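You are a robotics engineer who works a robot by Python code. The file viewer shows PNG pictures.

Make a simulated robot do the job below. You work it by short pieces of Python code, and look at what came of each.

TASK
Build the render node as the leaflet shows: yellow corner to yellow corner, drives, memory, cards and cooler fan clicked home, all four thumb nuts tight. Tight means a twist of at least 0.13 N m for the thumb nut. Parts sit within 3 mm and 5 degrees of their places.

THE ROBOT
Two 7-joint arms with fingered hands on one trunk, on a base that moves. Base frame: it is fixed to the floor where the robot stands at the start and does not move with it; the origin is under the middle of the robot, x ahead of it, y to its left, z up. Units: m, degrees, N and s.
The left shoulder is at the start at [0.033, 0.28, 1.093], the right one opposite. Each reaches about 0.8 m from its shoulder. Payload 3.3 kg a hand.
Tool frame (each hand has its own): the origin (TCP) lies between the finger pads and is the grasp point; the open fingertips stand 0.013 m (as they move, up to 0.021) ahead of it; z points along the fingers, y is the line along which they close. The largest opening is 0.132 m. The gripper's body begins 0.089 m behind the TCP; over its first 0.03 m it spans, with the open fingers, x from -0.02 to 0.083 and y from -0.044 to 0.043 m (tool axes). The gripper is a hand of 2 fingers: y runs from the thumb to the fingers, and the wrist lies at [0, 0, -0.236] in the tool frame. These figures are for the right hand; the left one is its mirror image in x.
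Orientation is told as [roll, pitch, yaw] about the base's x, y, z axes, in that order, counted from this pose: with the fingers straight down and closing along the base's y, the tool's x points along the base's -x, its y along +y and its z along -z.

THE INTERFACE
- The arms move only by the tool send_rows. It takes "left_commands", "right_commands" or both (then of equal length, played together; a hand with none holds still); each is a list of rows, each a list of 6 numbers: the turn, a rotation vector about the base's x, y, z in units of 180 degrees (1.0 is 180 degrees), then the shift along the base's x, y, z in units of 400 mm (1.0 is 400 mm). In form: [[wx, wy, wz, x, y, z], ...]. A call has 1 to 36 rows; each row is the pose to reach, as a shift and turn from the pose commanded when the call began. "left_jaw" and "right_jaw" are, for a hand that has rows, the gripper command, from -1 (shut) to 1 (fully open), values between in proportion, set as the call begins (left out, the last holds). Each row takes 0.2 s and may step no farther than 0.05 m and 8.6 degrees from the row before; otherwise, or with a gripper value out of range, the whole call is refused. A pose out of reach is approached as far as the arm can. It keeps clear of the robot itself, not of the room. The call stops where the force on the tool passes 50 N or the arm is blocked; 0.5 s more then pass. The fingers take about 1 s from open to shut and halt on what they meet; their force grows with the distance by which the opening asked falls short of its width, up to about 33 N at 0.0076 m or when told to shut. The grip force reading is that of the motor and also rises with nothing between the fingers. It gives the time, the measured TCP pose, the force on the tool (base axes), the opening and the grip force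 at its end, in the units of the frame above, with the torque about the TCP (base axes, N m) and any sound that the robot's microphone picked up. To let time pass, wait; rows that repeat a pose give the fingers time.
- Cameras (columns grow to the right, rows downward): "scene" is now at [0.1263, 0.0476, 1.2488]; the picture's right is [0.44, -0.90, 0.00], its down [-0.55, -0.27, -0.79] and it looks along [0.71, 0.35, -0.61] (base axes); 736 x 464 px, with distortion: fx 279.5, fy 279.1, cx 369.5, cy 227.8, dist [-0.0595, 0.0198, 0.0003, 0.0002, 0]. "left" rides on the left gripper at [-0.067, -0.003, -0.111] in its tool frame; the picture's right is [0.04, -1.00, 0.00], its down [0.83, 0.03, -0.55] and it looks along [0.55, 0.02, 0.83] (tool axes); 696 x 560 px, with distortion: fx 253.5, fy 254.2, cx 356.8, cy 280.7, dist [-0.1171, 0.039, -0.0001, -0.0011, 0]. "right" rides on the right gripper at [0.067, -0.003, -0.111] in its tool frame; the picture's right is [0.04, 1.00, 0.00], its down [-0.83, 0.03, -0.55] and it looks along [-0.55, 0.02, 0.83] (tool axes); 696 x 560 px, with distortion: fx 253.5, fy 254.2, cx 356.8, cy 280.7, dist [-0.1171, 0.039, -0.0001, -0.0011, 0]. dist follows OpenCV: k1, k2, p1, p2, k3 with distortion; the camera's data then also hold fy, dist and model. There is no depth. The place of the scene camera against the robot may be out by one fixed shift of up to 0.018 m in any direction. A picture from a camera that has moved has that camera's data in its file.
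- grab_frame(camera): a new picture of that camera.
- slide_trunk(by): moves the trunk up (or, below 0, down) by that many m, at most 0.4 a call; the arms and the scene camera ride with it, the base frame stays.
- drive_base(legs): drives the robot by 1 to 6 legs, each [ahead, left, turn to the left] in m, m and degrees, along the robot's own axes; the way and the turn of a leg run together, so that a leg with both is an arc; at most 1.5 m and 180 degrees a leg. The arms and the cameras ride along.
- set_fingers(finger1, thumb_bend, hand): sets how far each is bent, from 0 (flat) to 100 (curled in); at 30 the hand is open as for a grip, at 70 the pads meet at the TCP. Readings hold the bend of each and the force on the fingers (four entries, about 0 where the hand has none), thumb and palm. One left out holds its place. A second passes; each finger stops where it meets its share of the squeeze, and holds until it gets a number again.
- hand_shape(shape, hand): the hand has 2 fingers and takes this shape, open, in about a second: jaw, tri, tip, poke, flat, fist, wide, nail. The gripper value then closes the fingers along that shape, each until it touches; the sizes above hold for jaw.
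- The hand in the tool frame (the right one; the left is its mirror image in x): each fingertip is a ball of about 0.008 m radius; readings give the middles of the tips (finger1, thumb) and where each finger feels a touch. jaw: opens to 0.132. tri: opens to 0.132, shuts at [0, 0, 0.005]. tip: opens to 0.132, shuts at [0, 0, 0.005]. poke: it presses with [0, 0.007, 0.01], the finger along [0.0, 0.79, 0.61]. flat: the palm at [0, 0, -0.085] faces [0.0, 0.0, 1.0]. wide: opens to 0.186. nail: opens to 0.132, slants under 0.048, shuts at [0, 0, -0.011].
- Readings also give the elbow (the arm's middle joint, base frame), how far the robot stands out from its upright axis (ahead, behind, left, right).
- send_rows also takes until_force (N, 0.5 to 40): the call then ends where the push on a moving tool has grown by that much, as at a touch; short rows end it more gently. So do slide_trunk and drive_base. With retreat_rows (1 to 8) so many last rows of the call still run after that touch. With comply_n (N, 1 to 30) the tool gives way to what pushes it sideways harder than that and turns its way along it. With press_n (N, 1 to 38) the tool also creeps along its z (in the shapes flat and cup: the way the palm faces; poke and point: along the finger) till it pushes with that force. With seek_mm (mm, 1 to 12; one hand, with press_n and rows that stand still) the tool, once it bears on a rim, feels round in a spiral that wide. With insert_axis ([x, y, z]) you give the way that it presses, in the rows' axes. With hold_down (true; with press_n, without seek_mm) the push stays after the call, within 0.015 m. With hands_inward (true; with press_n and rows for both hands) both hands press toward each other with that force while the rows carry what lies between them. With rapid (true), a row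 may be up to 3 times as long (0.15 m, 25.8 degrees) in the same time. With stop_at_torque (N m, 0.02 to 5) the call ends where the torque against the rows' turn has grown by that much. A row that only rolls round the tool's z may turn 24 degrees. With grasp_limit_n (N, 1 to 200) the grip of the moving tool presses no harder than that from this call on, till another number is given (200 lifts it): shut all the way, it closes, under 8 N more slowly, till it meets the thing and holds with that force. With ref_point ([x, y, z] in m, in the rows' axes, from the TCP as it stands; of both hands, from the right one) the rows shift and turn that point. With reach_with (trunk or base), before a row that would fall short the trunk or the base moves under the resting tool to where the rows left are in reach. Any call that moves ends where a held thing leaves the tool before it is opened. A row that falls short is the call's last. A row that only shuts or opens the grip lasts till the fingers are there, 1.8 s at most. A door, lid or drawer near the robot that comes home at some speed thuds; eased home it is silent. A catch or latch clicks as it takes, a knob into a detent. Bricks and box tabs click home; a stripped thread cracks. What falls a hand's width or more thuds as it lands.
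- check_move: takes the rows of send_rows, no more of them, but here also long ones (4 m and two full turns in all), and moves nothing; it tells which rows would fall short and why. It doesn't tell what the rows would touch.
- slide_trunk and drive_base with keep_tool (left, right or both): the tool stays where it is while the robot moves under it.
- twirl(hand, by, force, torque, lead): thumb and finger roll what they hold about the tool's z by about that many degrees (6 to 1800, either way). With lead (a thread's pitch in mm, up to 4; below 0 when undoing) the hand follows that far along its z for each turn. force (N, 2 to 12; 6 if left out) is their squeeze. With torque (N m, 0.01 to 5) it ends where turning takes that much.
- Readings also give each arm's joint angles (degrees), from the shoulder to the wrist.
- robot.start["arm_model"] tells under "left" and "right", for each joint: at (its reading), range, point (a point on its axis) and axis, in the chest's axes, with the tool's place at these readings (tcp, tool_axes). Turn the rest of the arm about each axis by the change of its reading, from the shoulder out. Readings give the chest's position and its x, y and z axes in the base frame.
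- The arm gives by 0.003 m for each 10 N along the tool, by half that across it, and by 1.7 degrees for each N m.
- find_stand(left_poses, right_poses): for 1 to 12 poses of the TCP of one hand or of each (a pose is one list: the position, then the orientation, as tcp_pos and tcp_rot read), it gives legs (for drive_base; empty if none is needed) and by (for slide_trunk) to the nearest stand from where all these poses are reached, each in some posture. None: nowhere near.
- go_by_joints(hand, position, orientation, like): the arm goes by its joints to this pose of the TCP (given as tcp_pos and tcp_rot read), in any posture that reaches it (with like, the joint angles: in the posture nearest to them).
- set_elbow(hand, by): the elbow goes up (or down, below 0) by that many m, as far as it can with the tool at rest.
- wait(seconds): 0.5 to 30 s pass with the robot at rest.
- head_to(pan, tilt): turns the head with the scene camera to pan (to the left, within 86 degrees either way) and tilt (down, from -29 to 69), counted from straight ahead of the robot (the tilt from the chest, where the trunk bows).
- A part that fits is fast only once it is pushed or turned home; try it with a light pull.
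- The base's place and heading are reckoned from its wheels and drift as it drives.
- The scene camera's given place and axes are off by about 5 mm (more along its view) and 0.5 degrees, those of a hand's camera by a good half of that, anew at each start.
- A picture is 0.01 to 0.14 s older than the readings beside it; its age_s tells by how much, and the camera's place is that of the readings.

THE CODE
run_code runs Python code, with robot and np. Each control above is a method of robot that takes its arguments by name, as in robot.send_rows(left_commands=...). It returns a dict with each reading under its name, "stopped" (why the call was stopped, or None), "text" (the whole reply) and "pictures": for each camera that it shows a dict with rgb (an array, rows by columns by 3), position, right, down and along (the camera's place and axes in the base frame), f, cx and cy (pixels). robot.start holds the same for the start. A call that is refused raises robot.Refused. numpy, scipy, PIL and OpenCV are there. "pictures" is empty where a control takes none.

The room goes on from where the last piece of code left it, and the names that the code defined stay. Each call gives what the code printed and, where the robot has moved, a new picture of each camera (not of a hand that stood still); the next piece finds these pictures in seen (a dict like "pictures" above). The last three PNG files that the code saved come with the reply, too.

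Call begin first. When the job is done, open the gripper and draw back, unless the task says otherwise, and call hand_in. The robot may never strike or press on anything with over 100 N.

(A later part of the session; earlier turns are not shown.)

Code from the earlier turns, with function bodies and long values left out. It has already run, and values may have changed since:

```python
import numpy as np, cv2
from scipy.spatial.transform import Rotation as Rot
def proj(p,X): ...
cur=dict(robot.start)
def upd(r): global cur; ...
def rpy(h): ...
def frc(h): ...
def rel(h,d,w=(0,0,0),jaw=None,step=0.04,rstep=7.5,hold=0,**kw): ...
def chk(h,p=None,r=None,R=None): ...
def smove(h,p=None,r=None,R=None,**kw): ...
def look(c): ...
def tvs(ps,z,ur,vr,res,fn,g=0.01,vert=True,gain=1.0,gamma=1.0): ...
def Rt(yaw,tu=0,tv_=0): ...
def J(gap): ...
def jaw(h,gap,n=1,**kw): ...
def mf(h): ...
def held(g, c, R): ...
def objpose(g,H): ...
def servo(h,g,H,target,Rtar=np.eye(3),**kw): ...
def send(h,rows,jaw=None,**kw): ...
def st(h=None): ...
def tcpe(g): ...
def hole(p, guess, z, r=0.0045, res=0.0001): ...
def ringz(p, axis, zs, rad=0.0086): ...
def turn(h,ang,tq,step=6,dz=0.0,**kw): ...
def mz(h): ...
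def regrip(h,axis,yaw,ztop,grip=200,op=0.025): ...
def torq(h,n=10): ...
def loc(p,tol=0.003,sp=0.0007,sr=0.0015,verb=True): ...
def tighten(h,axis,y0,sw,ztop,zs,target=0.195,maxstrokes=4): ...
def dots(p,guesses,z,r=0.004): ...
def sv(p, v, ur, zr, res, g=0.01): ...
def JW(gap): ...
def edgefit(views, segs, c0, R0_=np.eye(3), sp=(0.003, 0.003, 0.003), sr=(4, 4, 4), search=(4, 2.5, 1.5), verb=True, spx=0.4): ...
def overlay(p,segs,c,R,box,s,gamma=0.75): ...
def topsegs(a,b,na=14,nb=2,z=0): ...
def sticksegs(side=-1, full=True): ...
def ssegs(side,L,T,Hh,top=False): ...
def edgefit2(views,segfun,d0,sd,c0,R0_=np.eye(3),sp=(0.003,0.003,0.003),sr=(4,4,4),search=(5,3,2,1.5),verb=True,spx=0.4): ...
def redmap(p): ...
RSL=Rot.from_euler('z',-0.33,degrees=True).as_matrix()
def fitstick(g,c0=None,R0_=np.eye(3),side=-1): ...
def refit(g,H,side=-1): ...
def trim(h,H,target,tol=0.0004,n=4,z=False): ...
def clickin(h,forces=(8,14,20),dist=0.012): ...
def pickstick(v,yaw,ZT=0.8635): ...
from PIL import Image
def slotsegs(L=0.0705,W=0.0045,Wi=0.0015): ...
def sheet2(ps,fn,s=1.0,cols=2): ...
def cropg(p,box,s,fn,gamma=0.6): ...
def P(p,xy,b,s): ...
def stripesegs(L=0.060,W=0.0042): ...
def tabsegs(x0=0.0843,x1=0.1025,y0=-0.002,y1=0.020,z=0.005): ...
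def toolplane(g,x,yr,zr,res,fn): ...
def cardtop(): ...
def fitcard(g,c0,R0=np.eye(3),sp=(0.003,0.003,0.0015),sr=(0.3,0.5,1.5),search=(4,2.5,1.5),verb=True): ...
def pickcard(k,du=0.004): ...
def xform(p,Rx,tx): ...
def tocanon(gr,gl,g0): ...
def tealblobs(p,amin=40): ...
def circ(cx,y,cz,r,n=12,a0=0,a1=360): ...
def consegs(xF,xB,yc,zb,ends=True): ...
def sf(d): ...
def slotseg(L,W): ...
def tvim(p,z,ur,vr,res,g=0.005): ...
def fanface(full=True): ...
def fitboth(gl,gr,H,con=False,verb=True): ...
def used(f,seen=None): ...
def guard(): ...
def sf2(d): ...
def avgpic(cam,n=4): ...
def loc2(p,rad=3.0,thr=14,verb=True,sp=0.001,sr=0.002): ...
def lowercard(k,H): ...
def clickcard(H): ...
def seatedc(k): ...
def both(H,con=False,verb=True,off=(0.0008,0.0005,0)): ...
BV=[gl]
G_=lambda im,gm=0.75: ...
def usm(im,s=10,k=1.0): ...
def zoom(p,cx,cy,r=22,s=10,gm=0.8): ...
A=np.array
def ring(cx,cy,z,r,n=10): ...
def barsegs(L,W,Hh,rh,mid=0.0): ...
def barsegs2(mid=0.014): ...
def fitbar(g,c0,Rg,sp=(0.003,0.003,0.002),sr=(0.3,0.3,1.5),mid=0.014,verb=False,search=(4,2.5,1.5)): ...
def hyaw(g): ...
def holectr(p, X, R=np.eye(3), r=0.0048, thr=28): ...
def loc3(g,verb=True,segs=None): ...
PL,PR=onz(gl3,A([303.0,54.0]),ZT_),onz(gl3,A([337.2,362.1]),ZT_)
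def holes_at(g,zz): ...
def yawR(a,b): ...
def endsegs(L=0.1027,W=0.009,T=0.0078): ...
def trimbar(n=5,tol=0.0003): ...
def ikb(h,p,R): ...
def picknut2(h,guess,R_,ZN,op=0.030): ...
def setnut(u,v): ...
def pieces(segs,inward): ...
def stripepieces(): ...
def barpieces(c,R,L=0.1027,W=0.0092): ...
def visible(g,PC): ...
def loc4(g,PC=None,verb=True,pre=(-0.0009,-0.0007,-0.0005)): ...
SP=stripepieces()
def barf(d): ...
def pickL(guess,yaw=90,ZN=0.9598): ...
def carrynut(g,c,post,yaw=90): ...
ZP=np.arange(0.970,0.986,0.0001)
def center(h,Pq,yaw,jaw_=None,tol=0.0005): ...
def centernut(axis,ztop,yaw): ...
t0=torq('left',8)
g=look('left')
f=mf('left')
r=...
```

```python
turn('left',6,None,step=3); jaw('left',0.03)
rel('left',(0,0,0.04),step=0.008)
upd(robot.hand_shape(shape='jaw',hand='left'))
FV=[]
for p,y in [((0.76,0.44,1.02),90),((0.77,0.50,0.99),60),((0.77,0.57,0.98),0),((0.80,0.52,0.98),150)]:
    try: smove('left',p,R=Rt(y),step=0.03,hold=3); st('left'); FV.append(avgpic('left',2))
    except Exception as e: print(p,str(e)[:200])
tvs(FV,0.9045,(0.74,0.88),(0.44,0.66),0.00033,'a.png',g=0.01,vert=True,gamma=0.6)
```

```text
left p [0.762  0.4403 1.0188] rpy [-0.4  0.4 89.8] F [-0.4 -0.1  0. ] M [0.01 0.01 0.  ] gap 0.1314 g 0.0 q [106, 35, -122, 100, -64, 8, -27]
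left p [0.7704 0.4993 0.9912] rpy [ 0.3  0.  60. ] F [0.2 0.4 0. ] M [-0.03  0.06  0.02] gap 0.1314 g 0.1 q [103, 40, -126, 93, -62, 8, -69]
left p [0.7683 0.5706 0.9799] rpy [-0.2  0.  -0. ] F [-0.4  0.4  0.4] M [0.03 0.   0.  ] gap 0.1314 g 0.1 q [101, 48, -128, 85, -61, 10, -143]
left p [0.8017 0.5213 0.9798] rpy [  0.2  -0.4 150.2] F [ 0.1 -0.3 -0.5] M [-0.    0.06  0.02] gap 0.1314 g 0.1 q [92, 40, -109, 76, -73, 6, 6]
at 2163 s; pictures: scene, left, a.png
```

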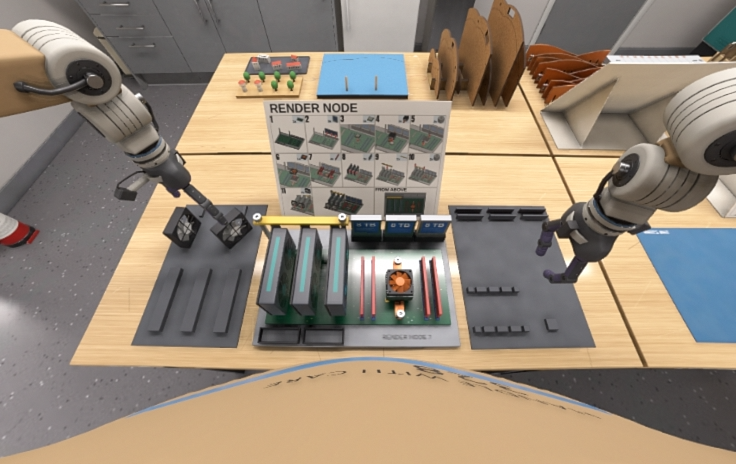

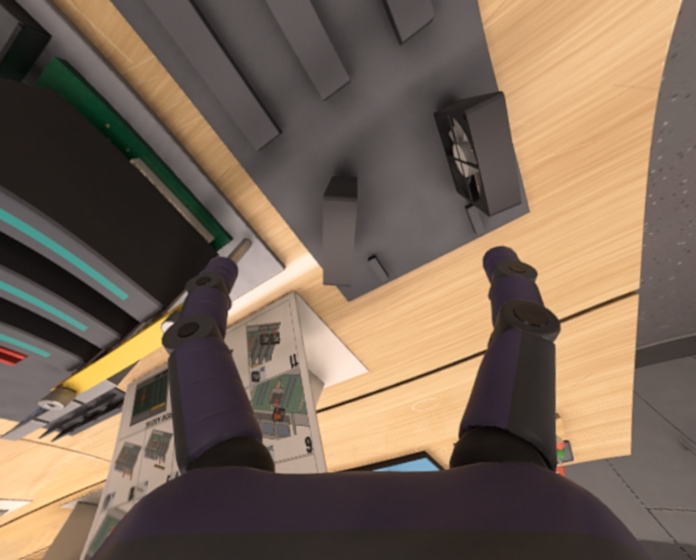

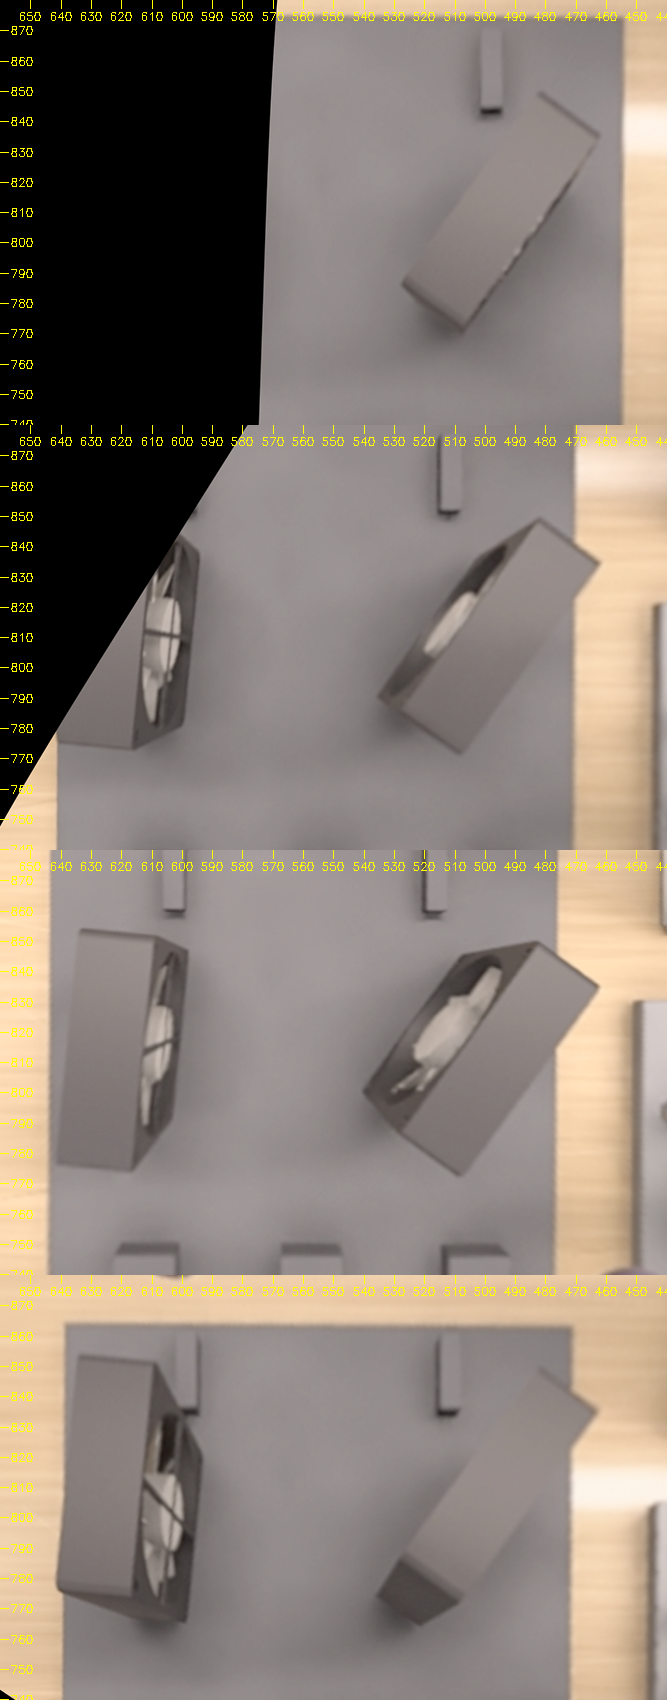

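```python
def fantop(L=0.039,T=0.0125,m=0.85):
    # x: normal of the strut face, y: along the fan
    return [((T,-L*m,0),(T,L*m,0),12),((-T,-L*m,0),(-T,L*m,0),12),((-T*.7,L,0),(T*.7,L,0),5),((-T*.7,-L,0),(T*.7,-L,0),5)]
Rz=lambda a: Rot.from_rotvec([0,0,np.radians(a)]).as_matrix()
FAN={}
for k,c_,a,vs in [('A',(0.8108,0.495,0.9045),-126,FV+[BV[3],BV[4]]),('B',(0.8138,0.6254,0.9045),-95.3,FV[2:]+[BV[3],BV[4],BV[5]])]:
    c,R,d=edgefit2(vs,lambda d:[fantop(*d)]*len(vs),(0.039,0.0125),(0.002,0.002),c_,Rz(a),sp=(0.002,)*3,sr=(0.1,0.1,2),search=(3,2,1.5),verb=False)
    FAN[k]=(c,R); print(k,c,np.degrees(Rot.from_matrix(R).as_rotvec()).round(2),d)
FR=[]
smove('left',(0.68,0.48,1.02),R=Rt(90),jaw=J(0.06),step=0.03)
for p,y in [((0.575,0.33,1.0),90),((0.565,0.235,0.99),90),((0.60,0.29,0.99),160)]:
    try: smove('left',p,R=Rt(y),step=0.025,hold=3); st('left'); FR.append(loc4(avgpic('left',2),SP))
    except Exception as e: print(p,str(e)[:200])
tvs(FR,0.8495,(0.53,0.59),(0.19,0.40),0.00017,'a.png',g=0.01,vert=True,gamma=0.6)
```

```text
A [0.811  0.495  0.9054] [   0.01    0.03 -126.05] [0.0391 0.0126]
B [0.8138 0.6249 0.9063] [  0.11  -0.12 -95.63] [0.0383 0.0125]
left p [0.5744 0.331  1.0007] rpy [ 0.1 -0.1 89.9] F [-0.1  0.3 -0.6] M [-0.02  0.05 -0.02] gap 0.0597 g 0.1 q [98, 17, -114, 141, -70, -12, 30]
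loc4 n=82 [-0.86 -0.39 -0.41] [ 0.09 -0.17 -0.05]
left p [0.5657 0.2353 0.9885] rpy [ 0.1 -0.1 89.9] F [0.4 0.5 0. ] M [-0.02  0.02  0.01] gap 0.0597 g 0.1 q [94, -3, -110, 127, -72, -9, 38]
loc4 n=74 [-1.24  0.38 -0.76] [-0.   -0.27  0.03]
left p [0.5994 0.2887 0.9898] rpy [ -0.2   0.  160.4] F [0.8 0.4 0.6] M [-0.02  0.01 -0.04] gap 0.0597 g 0.0 q [98, 10, -113, 131, -69, -8, 98]
loc4 n=96 [ 0.37  0.15 -1.  ] [ 0.03 -0.18 -0.07]
at 2172 s; pictures: scene, left, a.png
```

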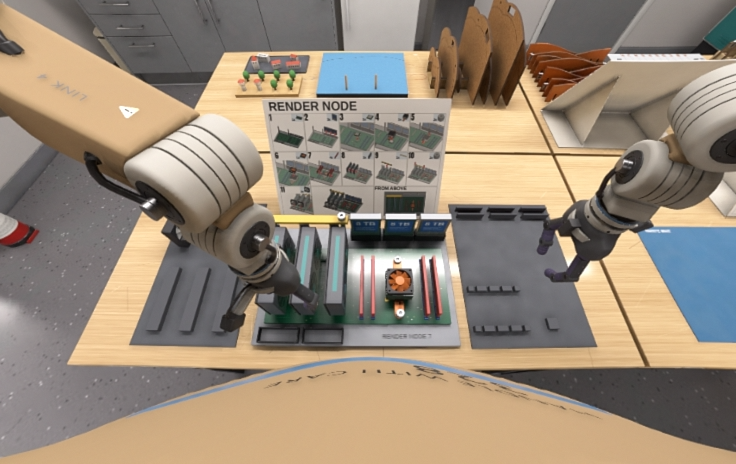

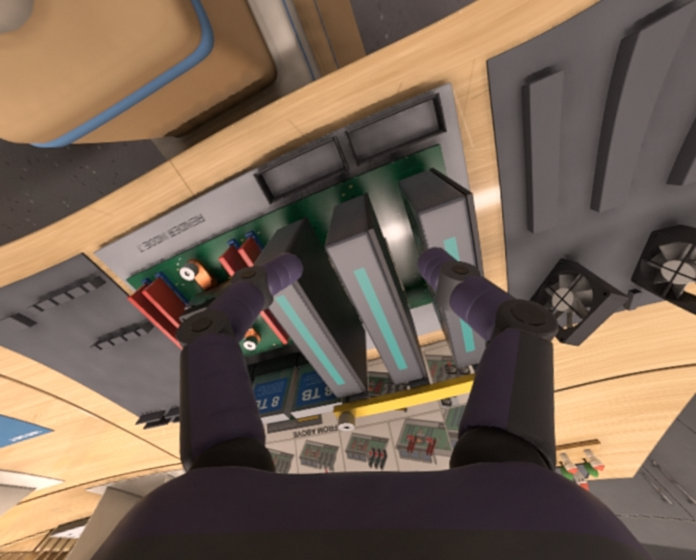

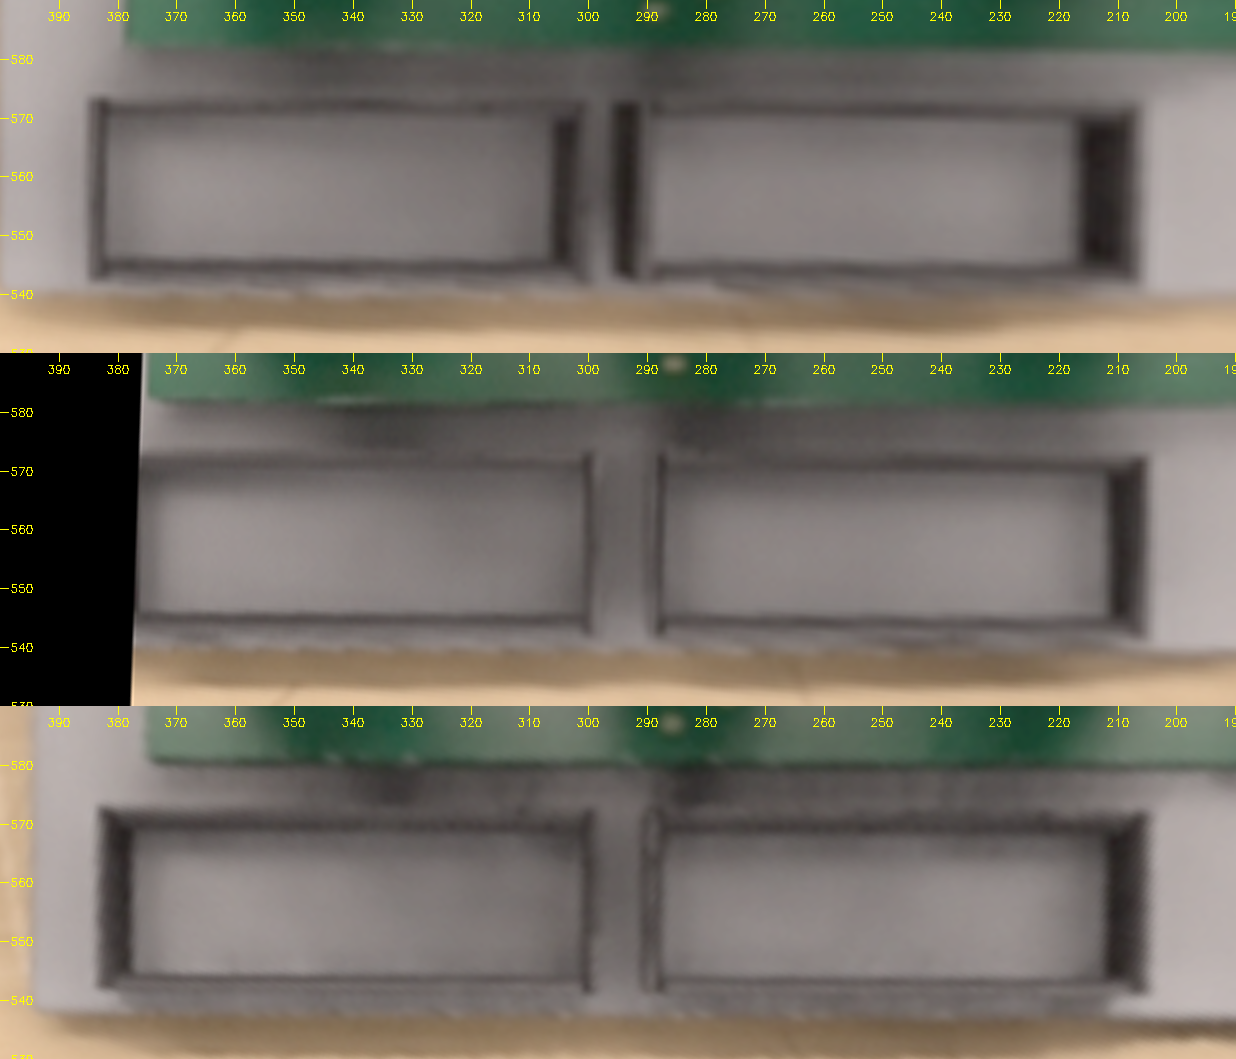

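```python
FRM={'L':A([0.5578,0.3418]),'R':A([0.5573,0.2463])}
FD=(0.039,0.0126)
def fitfan(g,c0,Rg,segs=None,sp=(0.003,0.003,0.0015),sr=(0.2,0.2,2),search=(4,2.5,1.5),verb=False):
    c,R,_=edgefit2([g],lambda d:[fantop(*FD) if segs is None else segs],(0,),(1,),c0,Rg,sp=sp,sr=sr,search=search,verb=verb); print('fan',c,np.degrees(Rot.from_matrix(R).as_rotvec()).round(2)); return c,R
cF,RF=FAN['B']; cF=np.r_[cF[:2],0.9052]
smove('left',(0.66,0.45,1.02),R=Rt(110),step=0.03)
smove('left',(cF[0],cF[1],0.98),R=Rt(84.4),jaw=J(0.102),step=0.03)
smove('left',(cF[0],cF[1],0.935),R=Rt(84.4),step=0.012,hold=3); st('left')
g=look('left'); c,R=fitfan(g,cF,RF,verb=True)
Image.fromarray(overlay(g,fantop(*FD),c,R,(240,150,480,330),5,0.55)).save('a.png')
```

```text
left p [0.814  0.6246 0.9349] rpy [-0.1  0.  84.4] F [ 0.4  0.4 -0.2] M [ 0.02 -0.05 -0.01] gap 0.1016 g 0.1 q [90, 41, -123, 54, -62, 18, -78]
fit c [0.8142 0.6248 0.9048] rot [  0.17  -0.1  -95.44] dims [0.] res [{0: 0.1, 1: -0.0, 2: 0.0, 3: -0.0}]
fan [0.8142 0.6248 0.9048] [  0.17  -0.1  -95.44]
at 2179 s; pictures: scene, left, a.png
```

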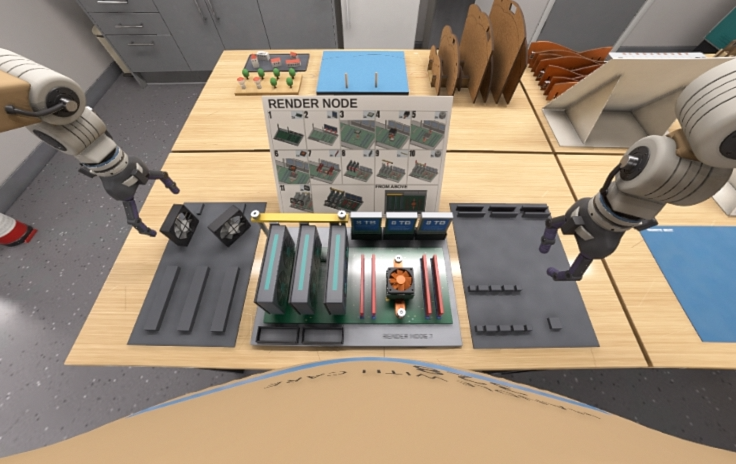

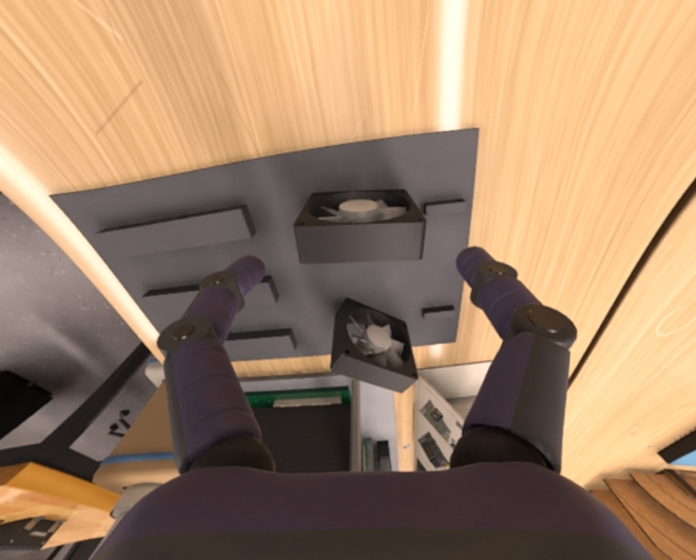

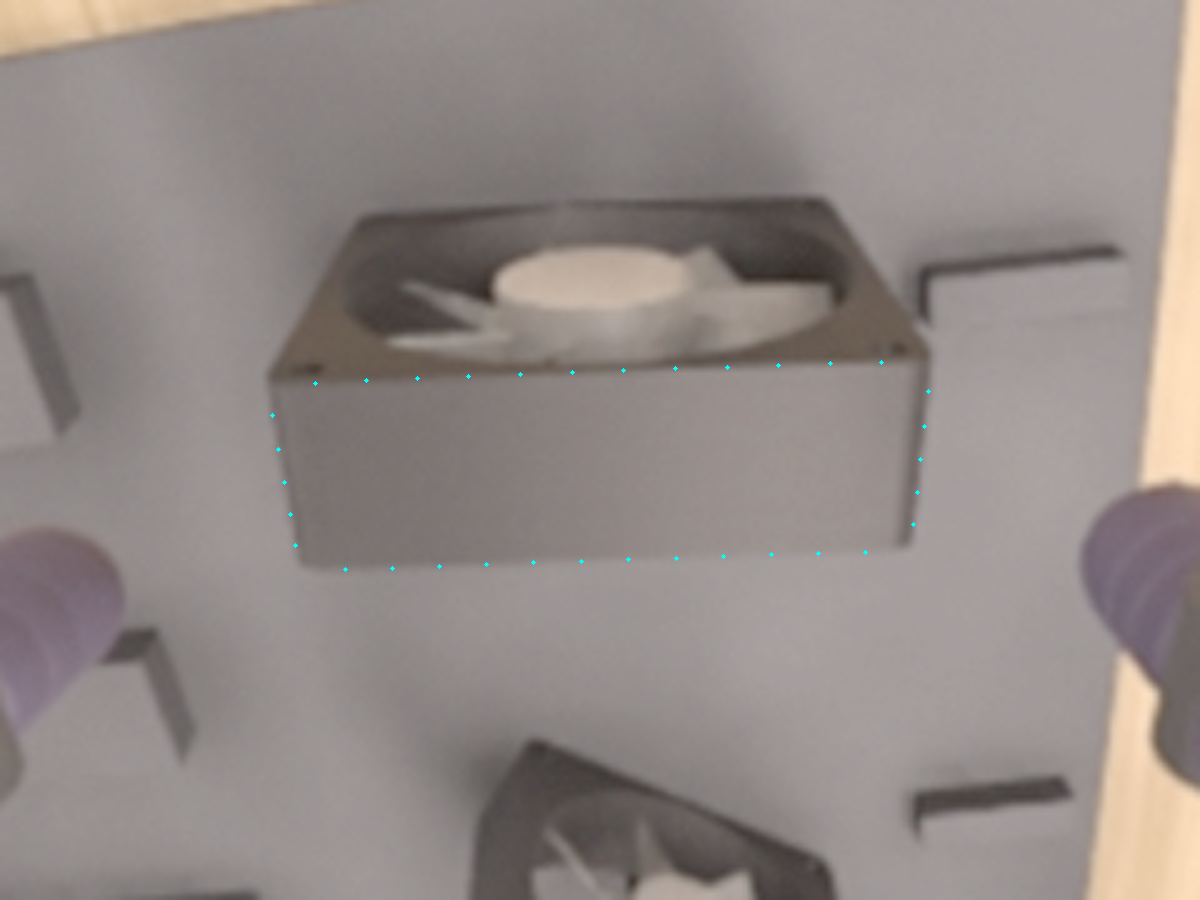

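```python
def fanface2(L=0.0398,T=0.0126,Hh=0.080):
    return fantop(0.039,T)[:2]+[((-T,-L*.85,-Hh),(-T,-L*0.2,-Hh),6),((-T,L*.2,-Hh),(-T,L*.85,-Hh),6),((-T,L,-0.03),(-T,L,-Hh+0.005),8),((-T,-L,-0.03),(-T,-L,-Hh+0.005),8),((-T,L,-0.003),(-T,L,-0.008),2),((-T,-L,-0.003),(-T,-L,-0.008),2)]
r=rel('left',c+[0,0,-0.007]-tcpe(g),step=0.005,hold=2,until_force=3)
g=avgpic('left',2); c,R=fitfan(g,c,Rz(-95.44),fanface2(),sr=(0.3,0.3,1),verb=True); print('err',((c+[0,0,-0.007]-tcpe(g))*1000).round(1)); im1=overlay(g,fanface2(),c,R,(240,170,480,320),4,0.55)
send('left',[[0]*6]*3,jaw=J(0.088)); send('left',[[0]*6]*5,jaw=J(0.070),grasp_limit_n=20); st('left'); print(cur['left_touch'])
rel('left',(0,0,0.015),step=0.003,hold=2); print(mf('left'))
g=avgpic('left',2); c,R=fitfan(g,c+[0,0,0.015],R,fanface2(),sr=(2,2,1.5),verb=True); BOT=A([0,0,-0.080]); H=held(g,c+R@BOT,R)
Image.fromarray(np.vstack([im1,overlay(g,fanface2(),c,R,(240,170,480,320),4,0.55)])).save('a.png')
```

```text
fit c [0.815  0.625  0.9049] rot [ -0.11   0.01 -95.58] dims [0.] res [{0: 0.1, 1: -0.1, 2: -0.2, 3: -0.1, 4: -0.1, 5: 0.1, 6: -0.0, 7: -0.1}]
fan [0.815  0.625  0.9049] [ -0.11   0.01 -95.58]
err [-1.  -0.3  0. ]
left p [0.8168 0.6253 0.8979] rpy [ 0.   0.1 84.4] F [-0.  -0.1  0.6] M [-0.05  0.01 -0.02] gap 0.0732 g 13.4 q [84, 37, -124, 46, -57, 21, -79]
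[[0.0, 0.0371, 0.0047], [0.0003, -0.0408, 0.0048]]
[-0.0359 -0.2722 -0.73  ]
fit c [0.8161 0.624  0.9201] rot [ -0.1    0.01 -95.57] dims [0.] res [{0: 0.1, 1: -0.1, 2: -0.2, 3: -0.0, 4: 0.0, 5: 0.1, 6: -0.1, 7: 0.2}]
fan [0.8161 0.624  0.9201] [ -0.1    0.01 -95.57]
at 2187 s; pictures: scene, left, a.png
```

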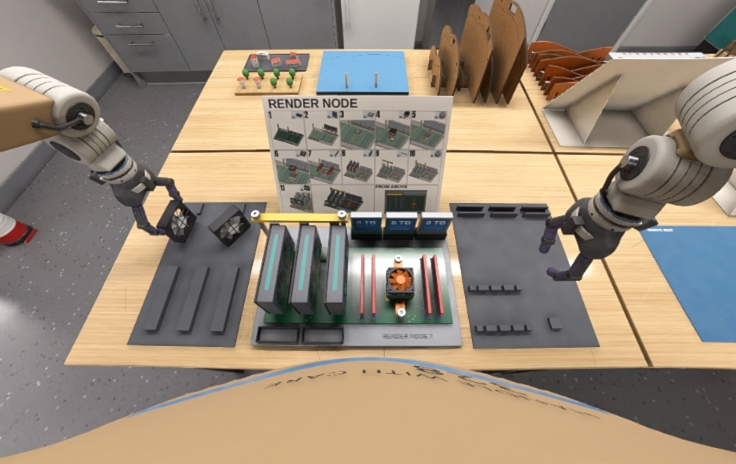

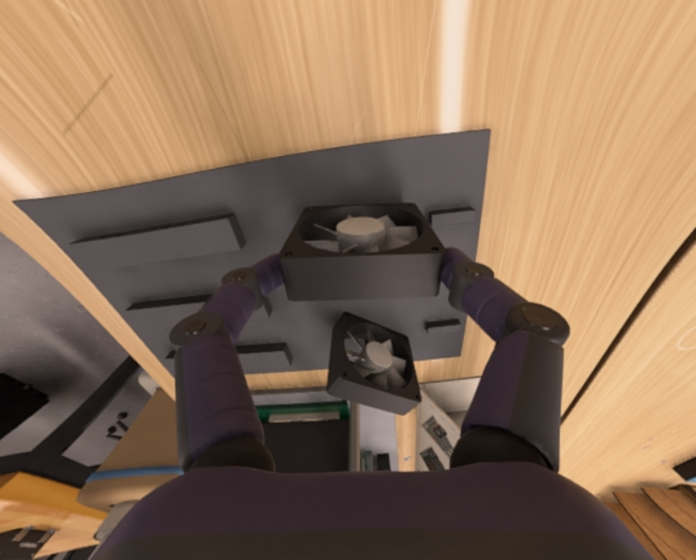

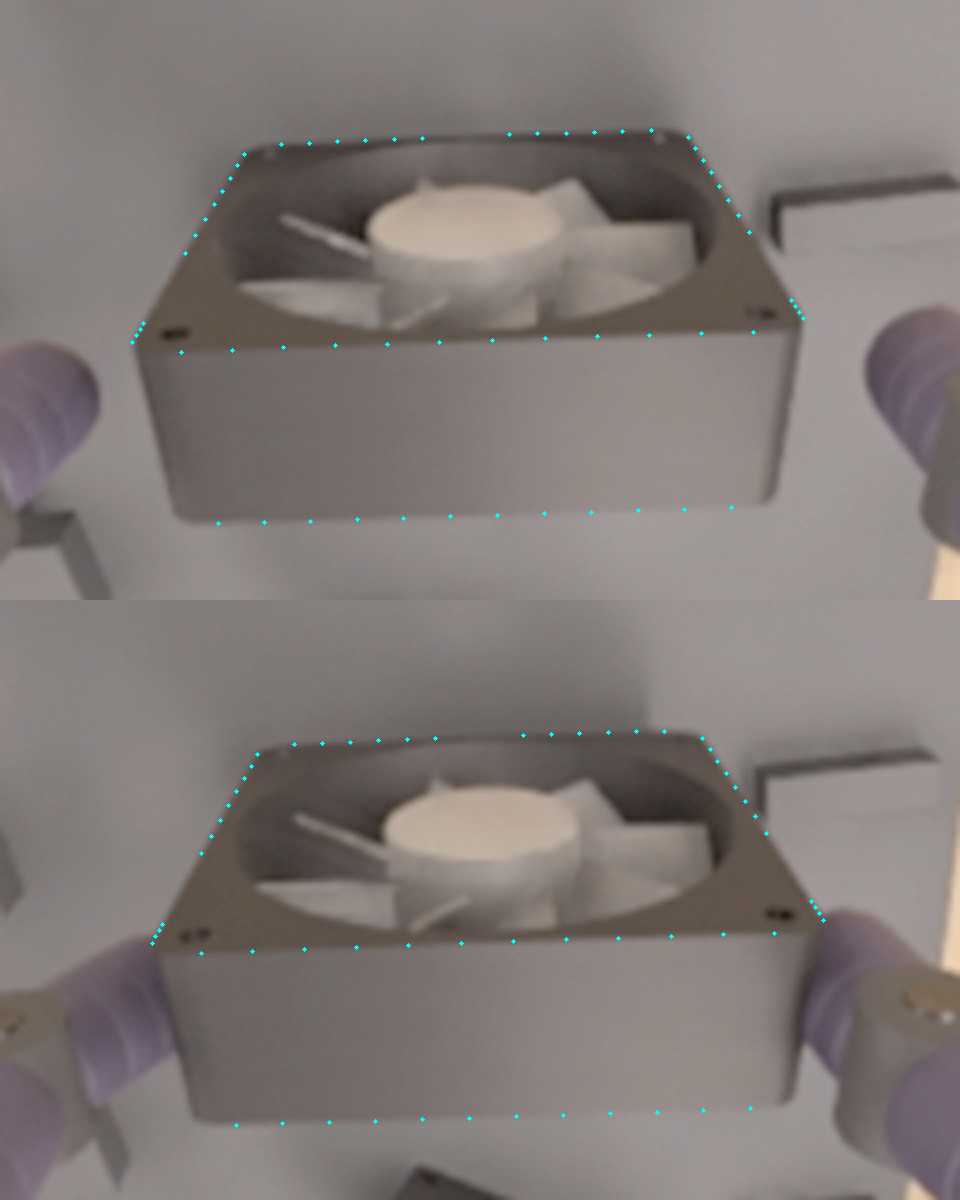

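```python
st('left'); st('right')
print(H, RSL, FRM, FAN, BOT)
```

```text
left p [0.8149 0.6247 0.9131] rpy [ 0.   0.1 84.4] F [-0.9  0.3 -0.2] M [ 0.02 -0.03  0.  ] gap 0.0732 g 13.7 q [86, 39, -123, 50, -59, 20, -78]
right p [ 0.6604 -0.1788  0.9984] rpy [ 0.2  0.1 90. ] F [-0.1 -0.5  0.4] M [ 0.01  0.02 -0.03] gap 0.0285 g 0.1 q [103, 54, -116, 126, -73, -3, -20]
(array([ 0.0023, -0.0454,  0.1895]), array([[ 0.0377,  0.9993,  0.0029],
       [ 0.8329, -0.033 ,  0.5525],
       [ 0.5522, -0.0184, -0.8335]])) [[ 1.      0.0058  0.    ]
 [-0.0058  1.     -0.    ]
 [-0.      0.      1.    ]] {'L': array([0.5578, 0.3418]), 'R': array([0.5573, 0.2463])} {'A': (array([0.811 , 0.495 , 0.9054]), array([[-0.5886,  0.8085,  0.0001],
       [-0.8085, -0.5886, -0.0004],
       [-0.0003, -0.0003,  1.    ]])), 'B': (array([0.8138, 0.6249, 0.9063]), array([[-0.0982,  0.9952, -0.0026],
       [-0.9952, -0.0982,  0.0002],
       [-0.    ,  0.0026,  1.    ]]))} [ 0.    0.   -0.08]
at 2187 s; pictures: none, as the robot has not moved
```

```python
gs=look('scene'); gl=look('left')
Image.fromarray(cv2.resize(gs['rgb'],None,fx=2,fy=2,interpolation=cv2.INTER_CUBIC)).save('a.png')
Image.fromarray(cv2.resize(gl['rgb'],None,fx=1.6,fy=1.6,interpolation=cv2.INTER_CUBIC)).save('b.png')
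print(objpose(gl,H))
for p,y in [((0.815,0.625,1.0),84.4),((0.62,0.55,1.0),140),((0.558,0.46,0.97),180),((0.558,0.342,0.95),180),((0.558,0.342,0.906),180)]:
    print(p,y,chk('left',p,None,Rt(y))[:200])
```

```text
(array([0.8159, 0.624 , 0.8401]), array([[-0.0971,  0.9953,  0.0013],
       [-0.9953, -0.0971,  0.0009],
       [ 0.0011, -0.0012,  1.    ]]))
(0.815, 0.625, 1.0) 84.4 every row is in reach
left fingertips at the last pose, as now bent (base frame): [[0.54, 0.837, 0.995], [0.628, 0.857, 0.995]]
(0.62, 0.55, 1.0) 140 every row is in reach
left fingertips at the last pose, as now bent (base frame): [[0.403, 0.675, 0.995], [0.437, 0.759, 0.995]]
(0.558, 0.46, 0.97) 180 left hand would fall short: row 13 (row 13: joint 4 at its end (1 is at the shoulder); short by 0.018 m and 5.0 degrees; the last pose is in reach with the trunk moved by 0.05 m; with reach_with the r
(0.558, 0.342, 0.95) 180 every row is in reach
left fingertips at the last pose, as now bent (base frame): [[0.438, 0.457, 0.945], [0.41, 0.543, 0.945]]
(0.558, 0.342, 0.906) 180 every row is in reach
left fingertips at the last pose, as now bent (base frame): [[0.438, 0.457, 0.901], [0.41, 0.543, 0.901]]
at 2187 s; pictures: scene, a.png, b.png
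```

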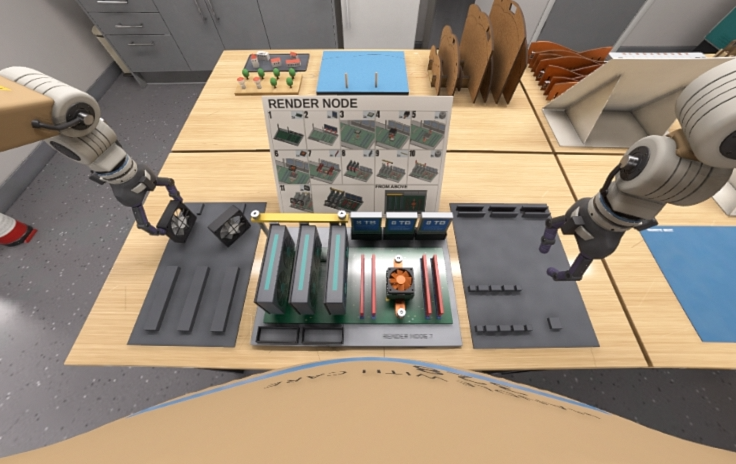

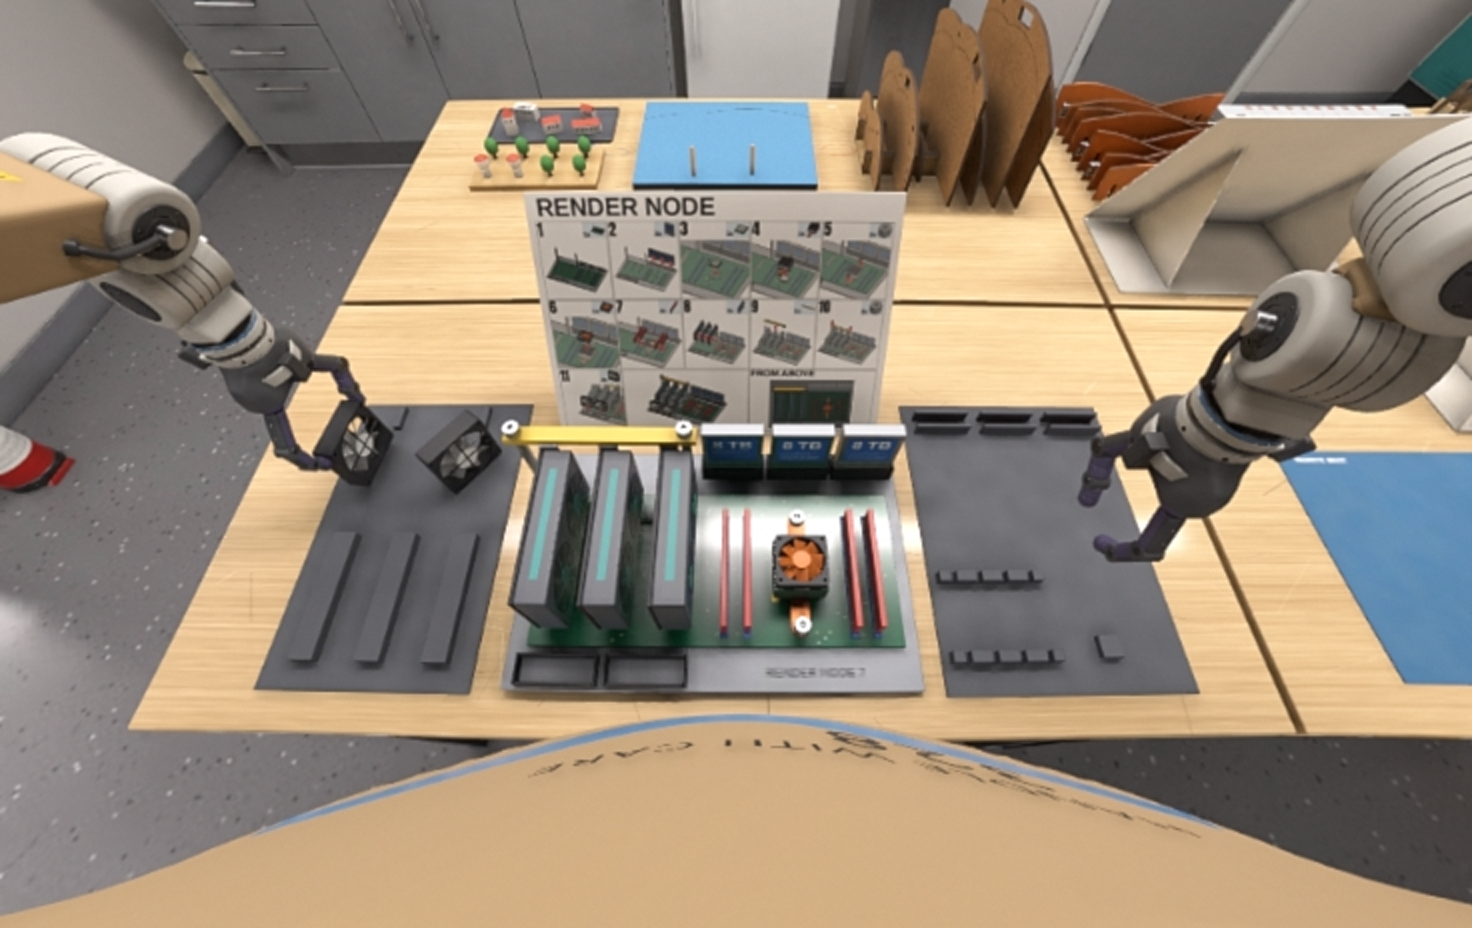

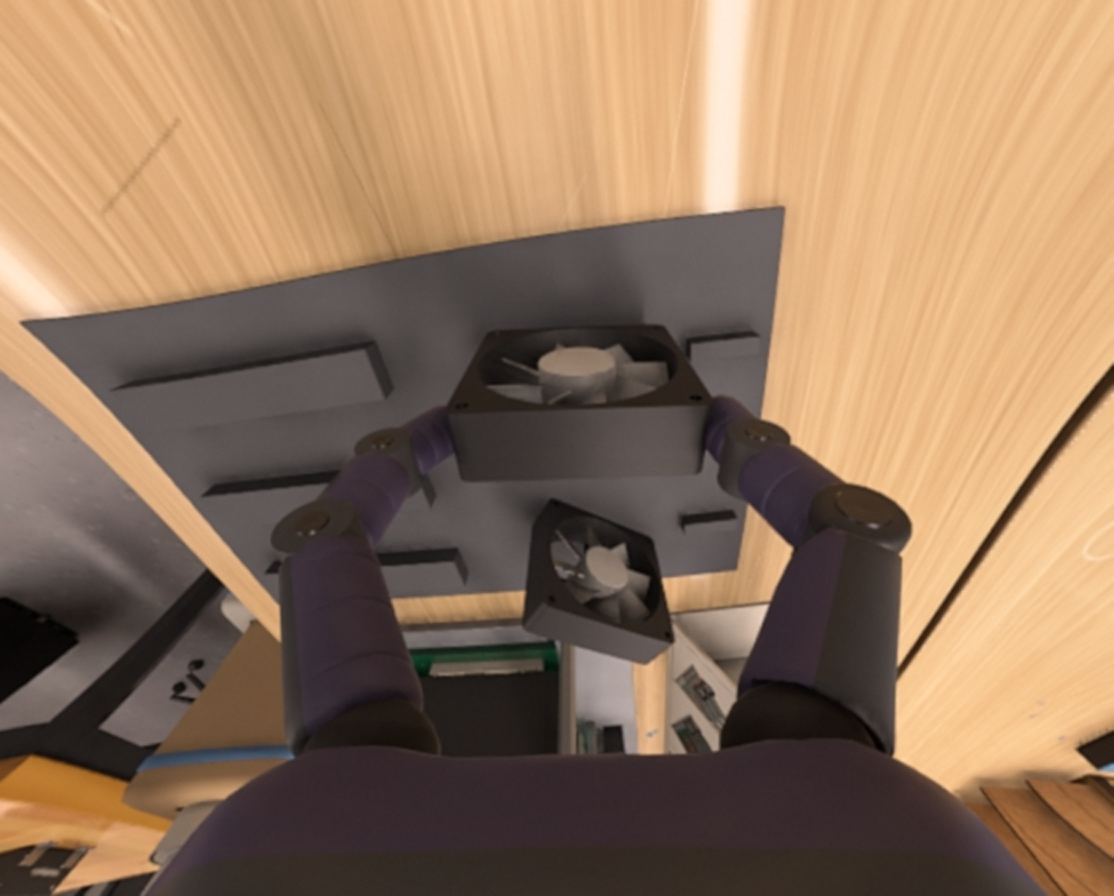

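```python
smove('left',(0.815,0.625,0.95),R=Rt(84.4),step=0.02)
smove('left',(0.68,0.62,0.95),R=Rt(130),step=0.025)
st('left')
for p,y in [((0.58,0.56,0.94),180),((0.558,0.50,0.94),180),((0.558,0.46,0.94),180),((0.558,0.40,0.94),180),((0.558,0.342,0.94),180)]:
    print(p,y,chk('left',p,None,Rt(y))[:200])
```

```text
left p [0.6792 0.6208 0.9509] rpy [ -0.1  -0.2 129.7] F [-0.8  0.2 -0.9] M [ 0.03 -0.02  0.02] gap 0.0729 g 13.7 q [90, 71, -110, 101, -71, -4, -20]
(0.58, 0.56, 0.94) 180 every row is in reach
left fingertips at the last pose, as now bent (base frame): [[0.392, 0.671, 0.934], [0.364, 0.756, 0.933]]
(0.558, 0.5, 0.94) 180 every row is in reach
left fingertips at the last pose, as now bent (base frame): [[0.39, 0.607, 0.934], [0.362, 0.693, 0.933]]
(0.558, 0.46, 0.94) 180 every row is in reach
left fingertips at the last pose, as now bent (base frame): [[0.402, 0.569, 0.934], [0.374, 0.654, 0.933]]
(0.558, 0.4, 0.94) 180 every row is in reach
left fingertips at the last pose, as now bent (base frame): [[0.421, 0.512, 0.934], [0.393, 0.597, 0.933]]
(0.558, 0.342, 0.94) 180 every row is in reach
left fingertips at the last pose, as now bent (base frame): [[0.438, 0.457, 0.934], [0.41, 0.542, 0.933]]
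at 2190 s; pictures: scene, left
```

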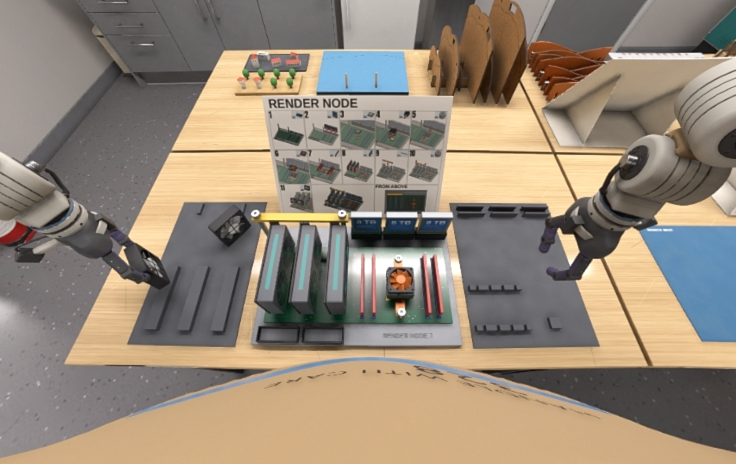

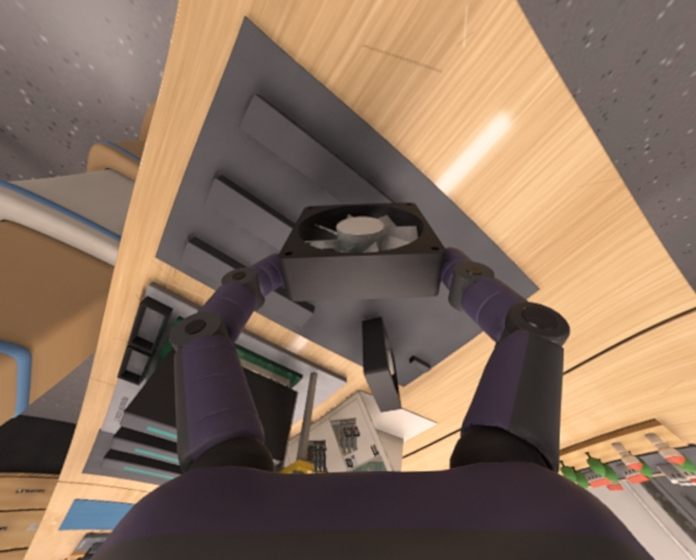

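```python
smove('left',(0.575,0.56,0.94),R=Rt(180),step=0.025)
smove('left',(0.555,0.48,0.94),R=Rt(180),step=0.025)
st('left')
smove('left',(0.555,0.342,0.94),R=Rt(180),step=0.02,hold=1)
st('left')
g=loc4(avgpic('left',2),SP)
print(objpose(g,H))
Image.fromarray(cv2.resize(g['rgb'],None,fx=2,fy=2,interpolation=cv2.INTER_CUBIC)).save('b.png')
```

```text
left p [0.5538 0.4804 0.9395] rpy [   0.3    0.1 -179.9] F [ 0.1  0.2 -0.8] M [0.02 0.03 0.  ] gap 0.0729 g 13.7 q [84, 62, -115, 143, -73, -26, 78]
left p [0.5566 0.3427 0.94  ] rpy [   0.     0.  -179.8] F [ 0.1  0.5 -1.9] M [-0.03 -0.01  0.  ] gap 0.0729 g 13.2 q [89, 17, -120, 140, -70, -24, 119]
loc4 n=76 [ 0.47 -0.67 -0.41] [-0.01 -0.05 -0.03]
(array([0.5564, 0.3429, 0.8663]), array([[ 1.    , -0.0031, -0.    ],
       [ 0.0031,  1.    ,  0.0026],
       [-0.    , -0.0026,  1.    ]]))
at 2196 s; pictures: scene, left, b.png
```

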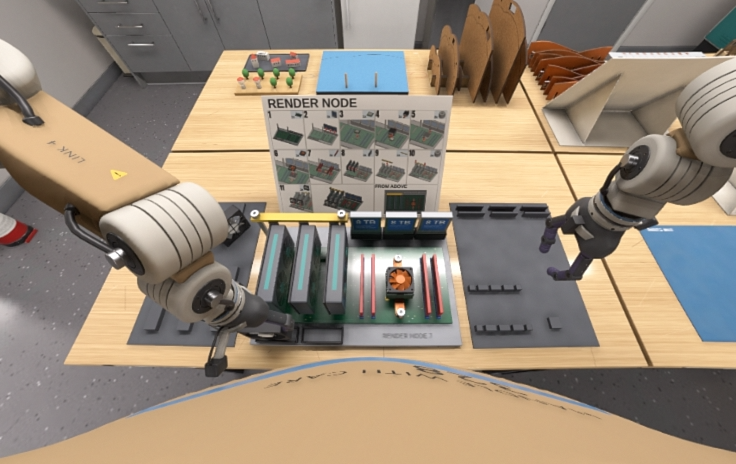

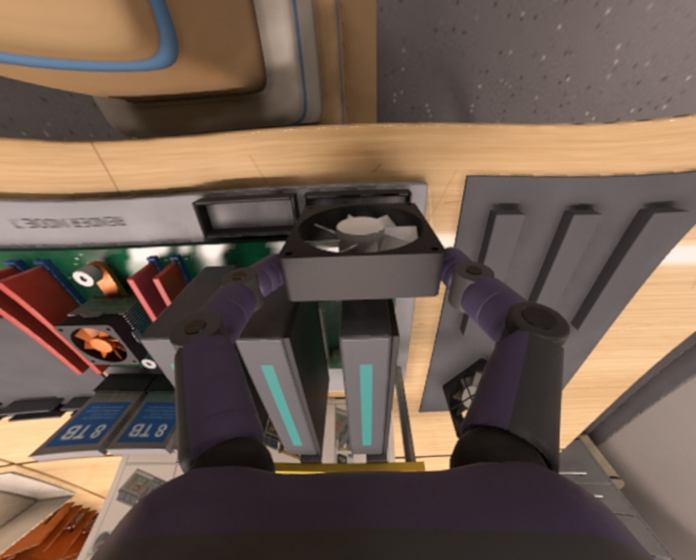

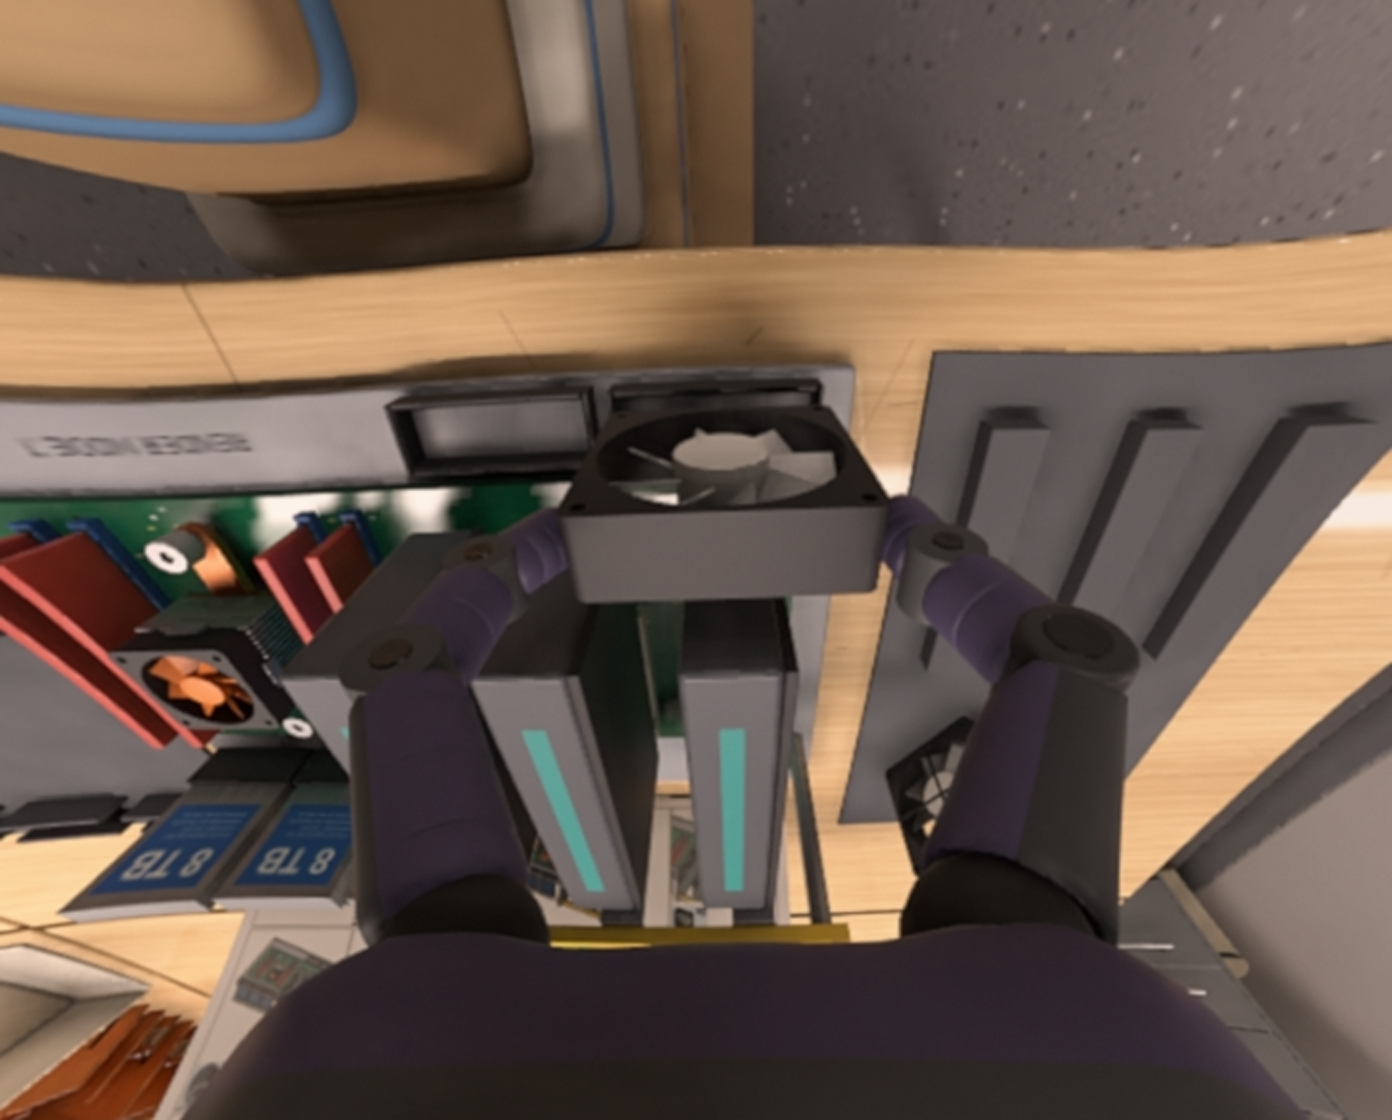

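```python
c,R=objpose(g,H)
c2,R2=fitfan(g,c-R@BOT,R,fanface2(),sr=(0.5,0.5,1))
print('bottom',c2+R2@BOT)
servo('left',g,H,np.r_[FRM['L'],0.850],RSL,step=0.008,until_force=5)
st('left')
g=loc4(avgpic('left',2),SP)
c,R=objpose(g,H); print(c,np.degrees(Rot.from_matrix(R@RSL.T).as_rotvec()))
c2,R2=fitfan(g,c-R@BOT,R,fanface2(),sr=(0.5,0.5,1))
def rect(L,T,z): return [((-T,-L,z),(-T,L,z),14),((T,-L,z),(T,L,z),14),((-T,L,z),(T,L,z),5),((-T,-L,z),(T,-L,z),5)]
im=overlay(g,rect(0.04225,0.0155,0),np.r_[FRM['L'],0.8455],RSL,(180,160,460,310),5,0.6)
Image.fromarray(im).save('b.png')
Image.fromarray(overlay(g,[],np.r_[FRM['L'],0.8455],RSL,(180,160,460,310),5,0.5)).save('a.png')
```

```text
fan [0.5563 0.3429 0.9465] [-0.15  0.01  0.21]
bottom [0.5563 0.3427 0.8665]
obj at [0.5564 0.3429 0.8663] rot err [ 0.15 -0.   -0.51] move [  1.4  -1.3 -16.3]
left p [0.5574 0.3407 0.9234] rpy [ -0.5  -0.1 179.7] F [-0.6  0.3 -1.5] M [ 0.01  0.04 -0.04] gap 0.0729 g 13.1 q [86, 17, -121, 136, -70, -25, 116]
loc4 n=84 [ 0.06 -0.51 -0.71] [ 0.06 -0.04 -0.04]
[0.5569 0.3425 0.8503] [0.4137 0.0747 0.0354]
fan [0.5569 0.3418 0.9305] [ 0.09  0.57 -0.5 ]
at 2197 s; pictures: scene, left, b.png, a.png
```

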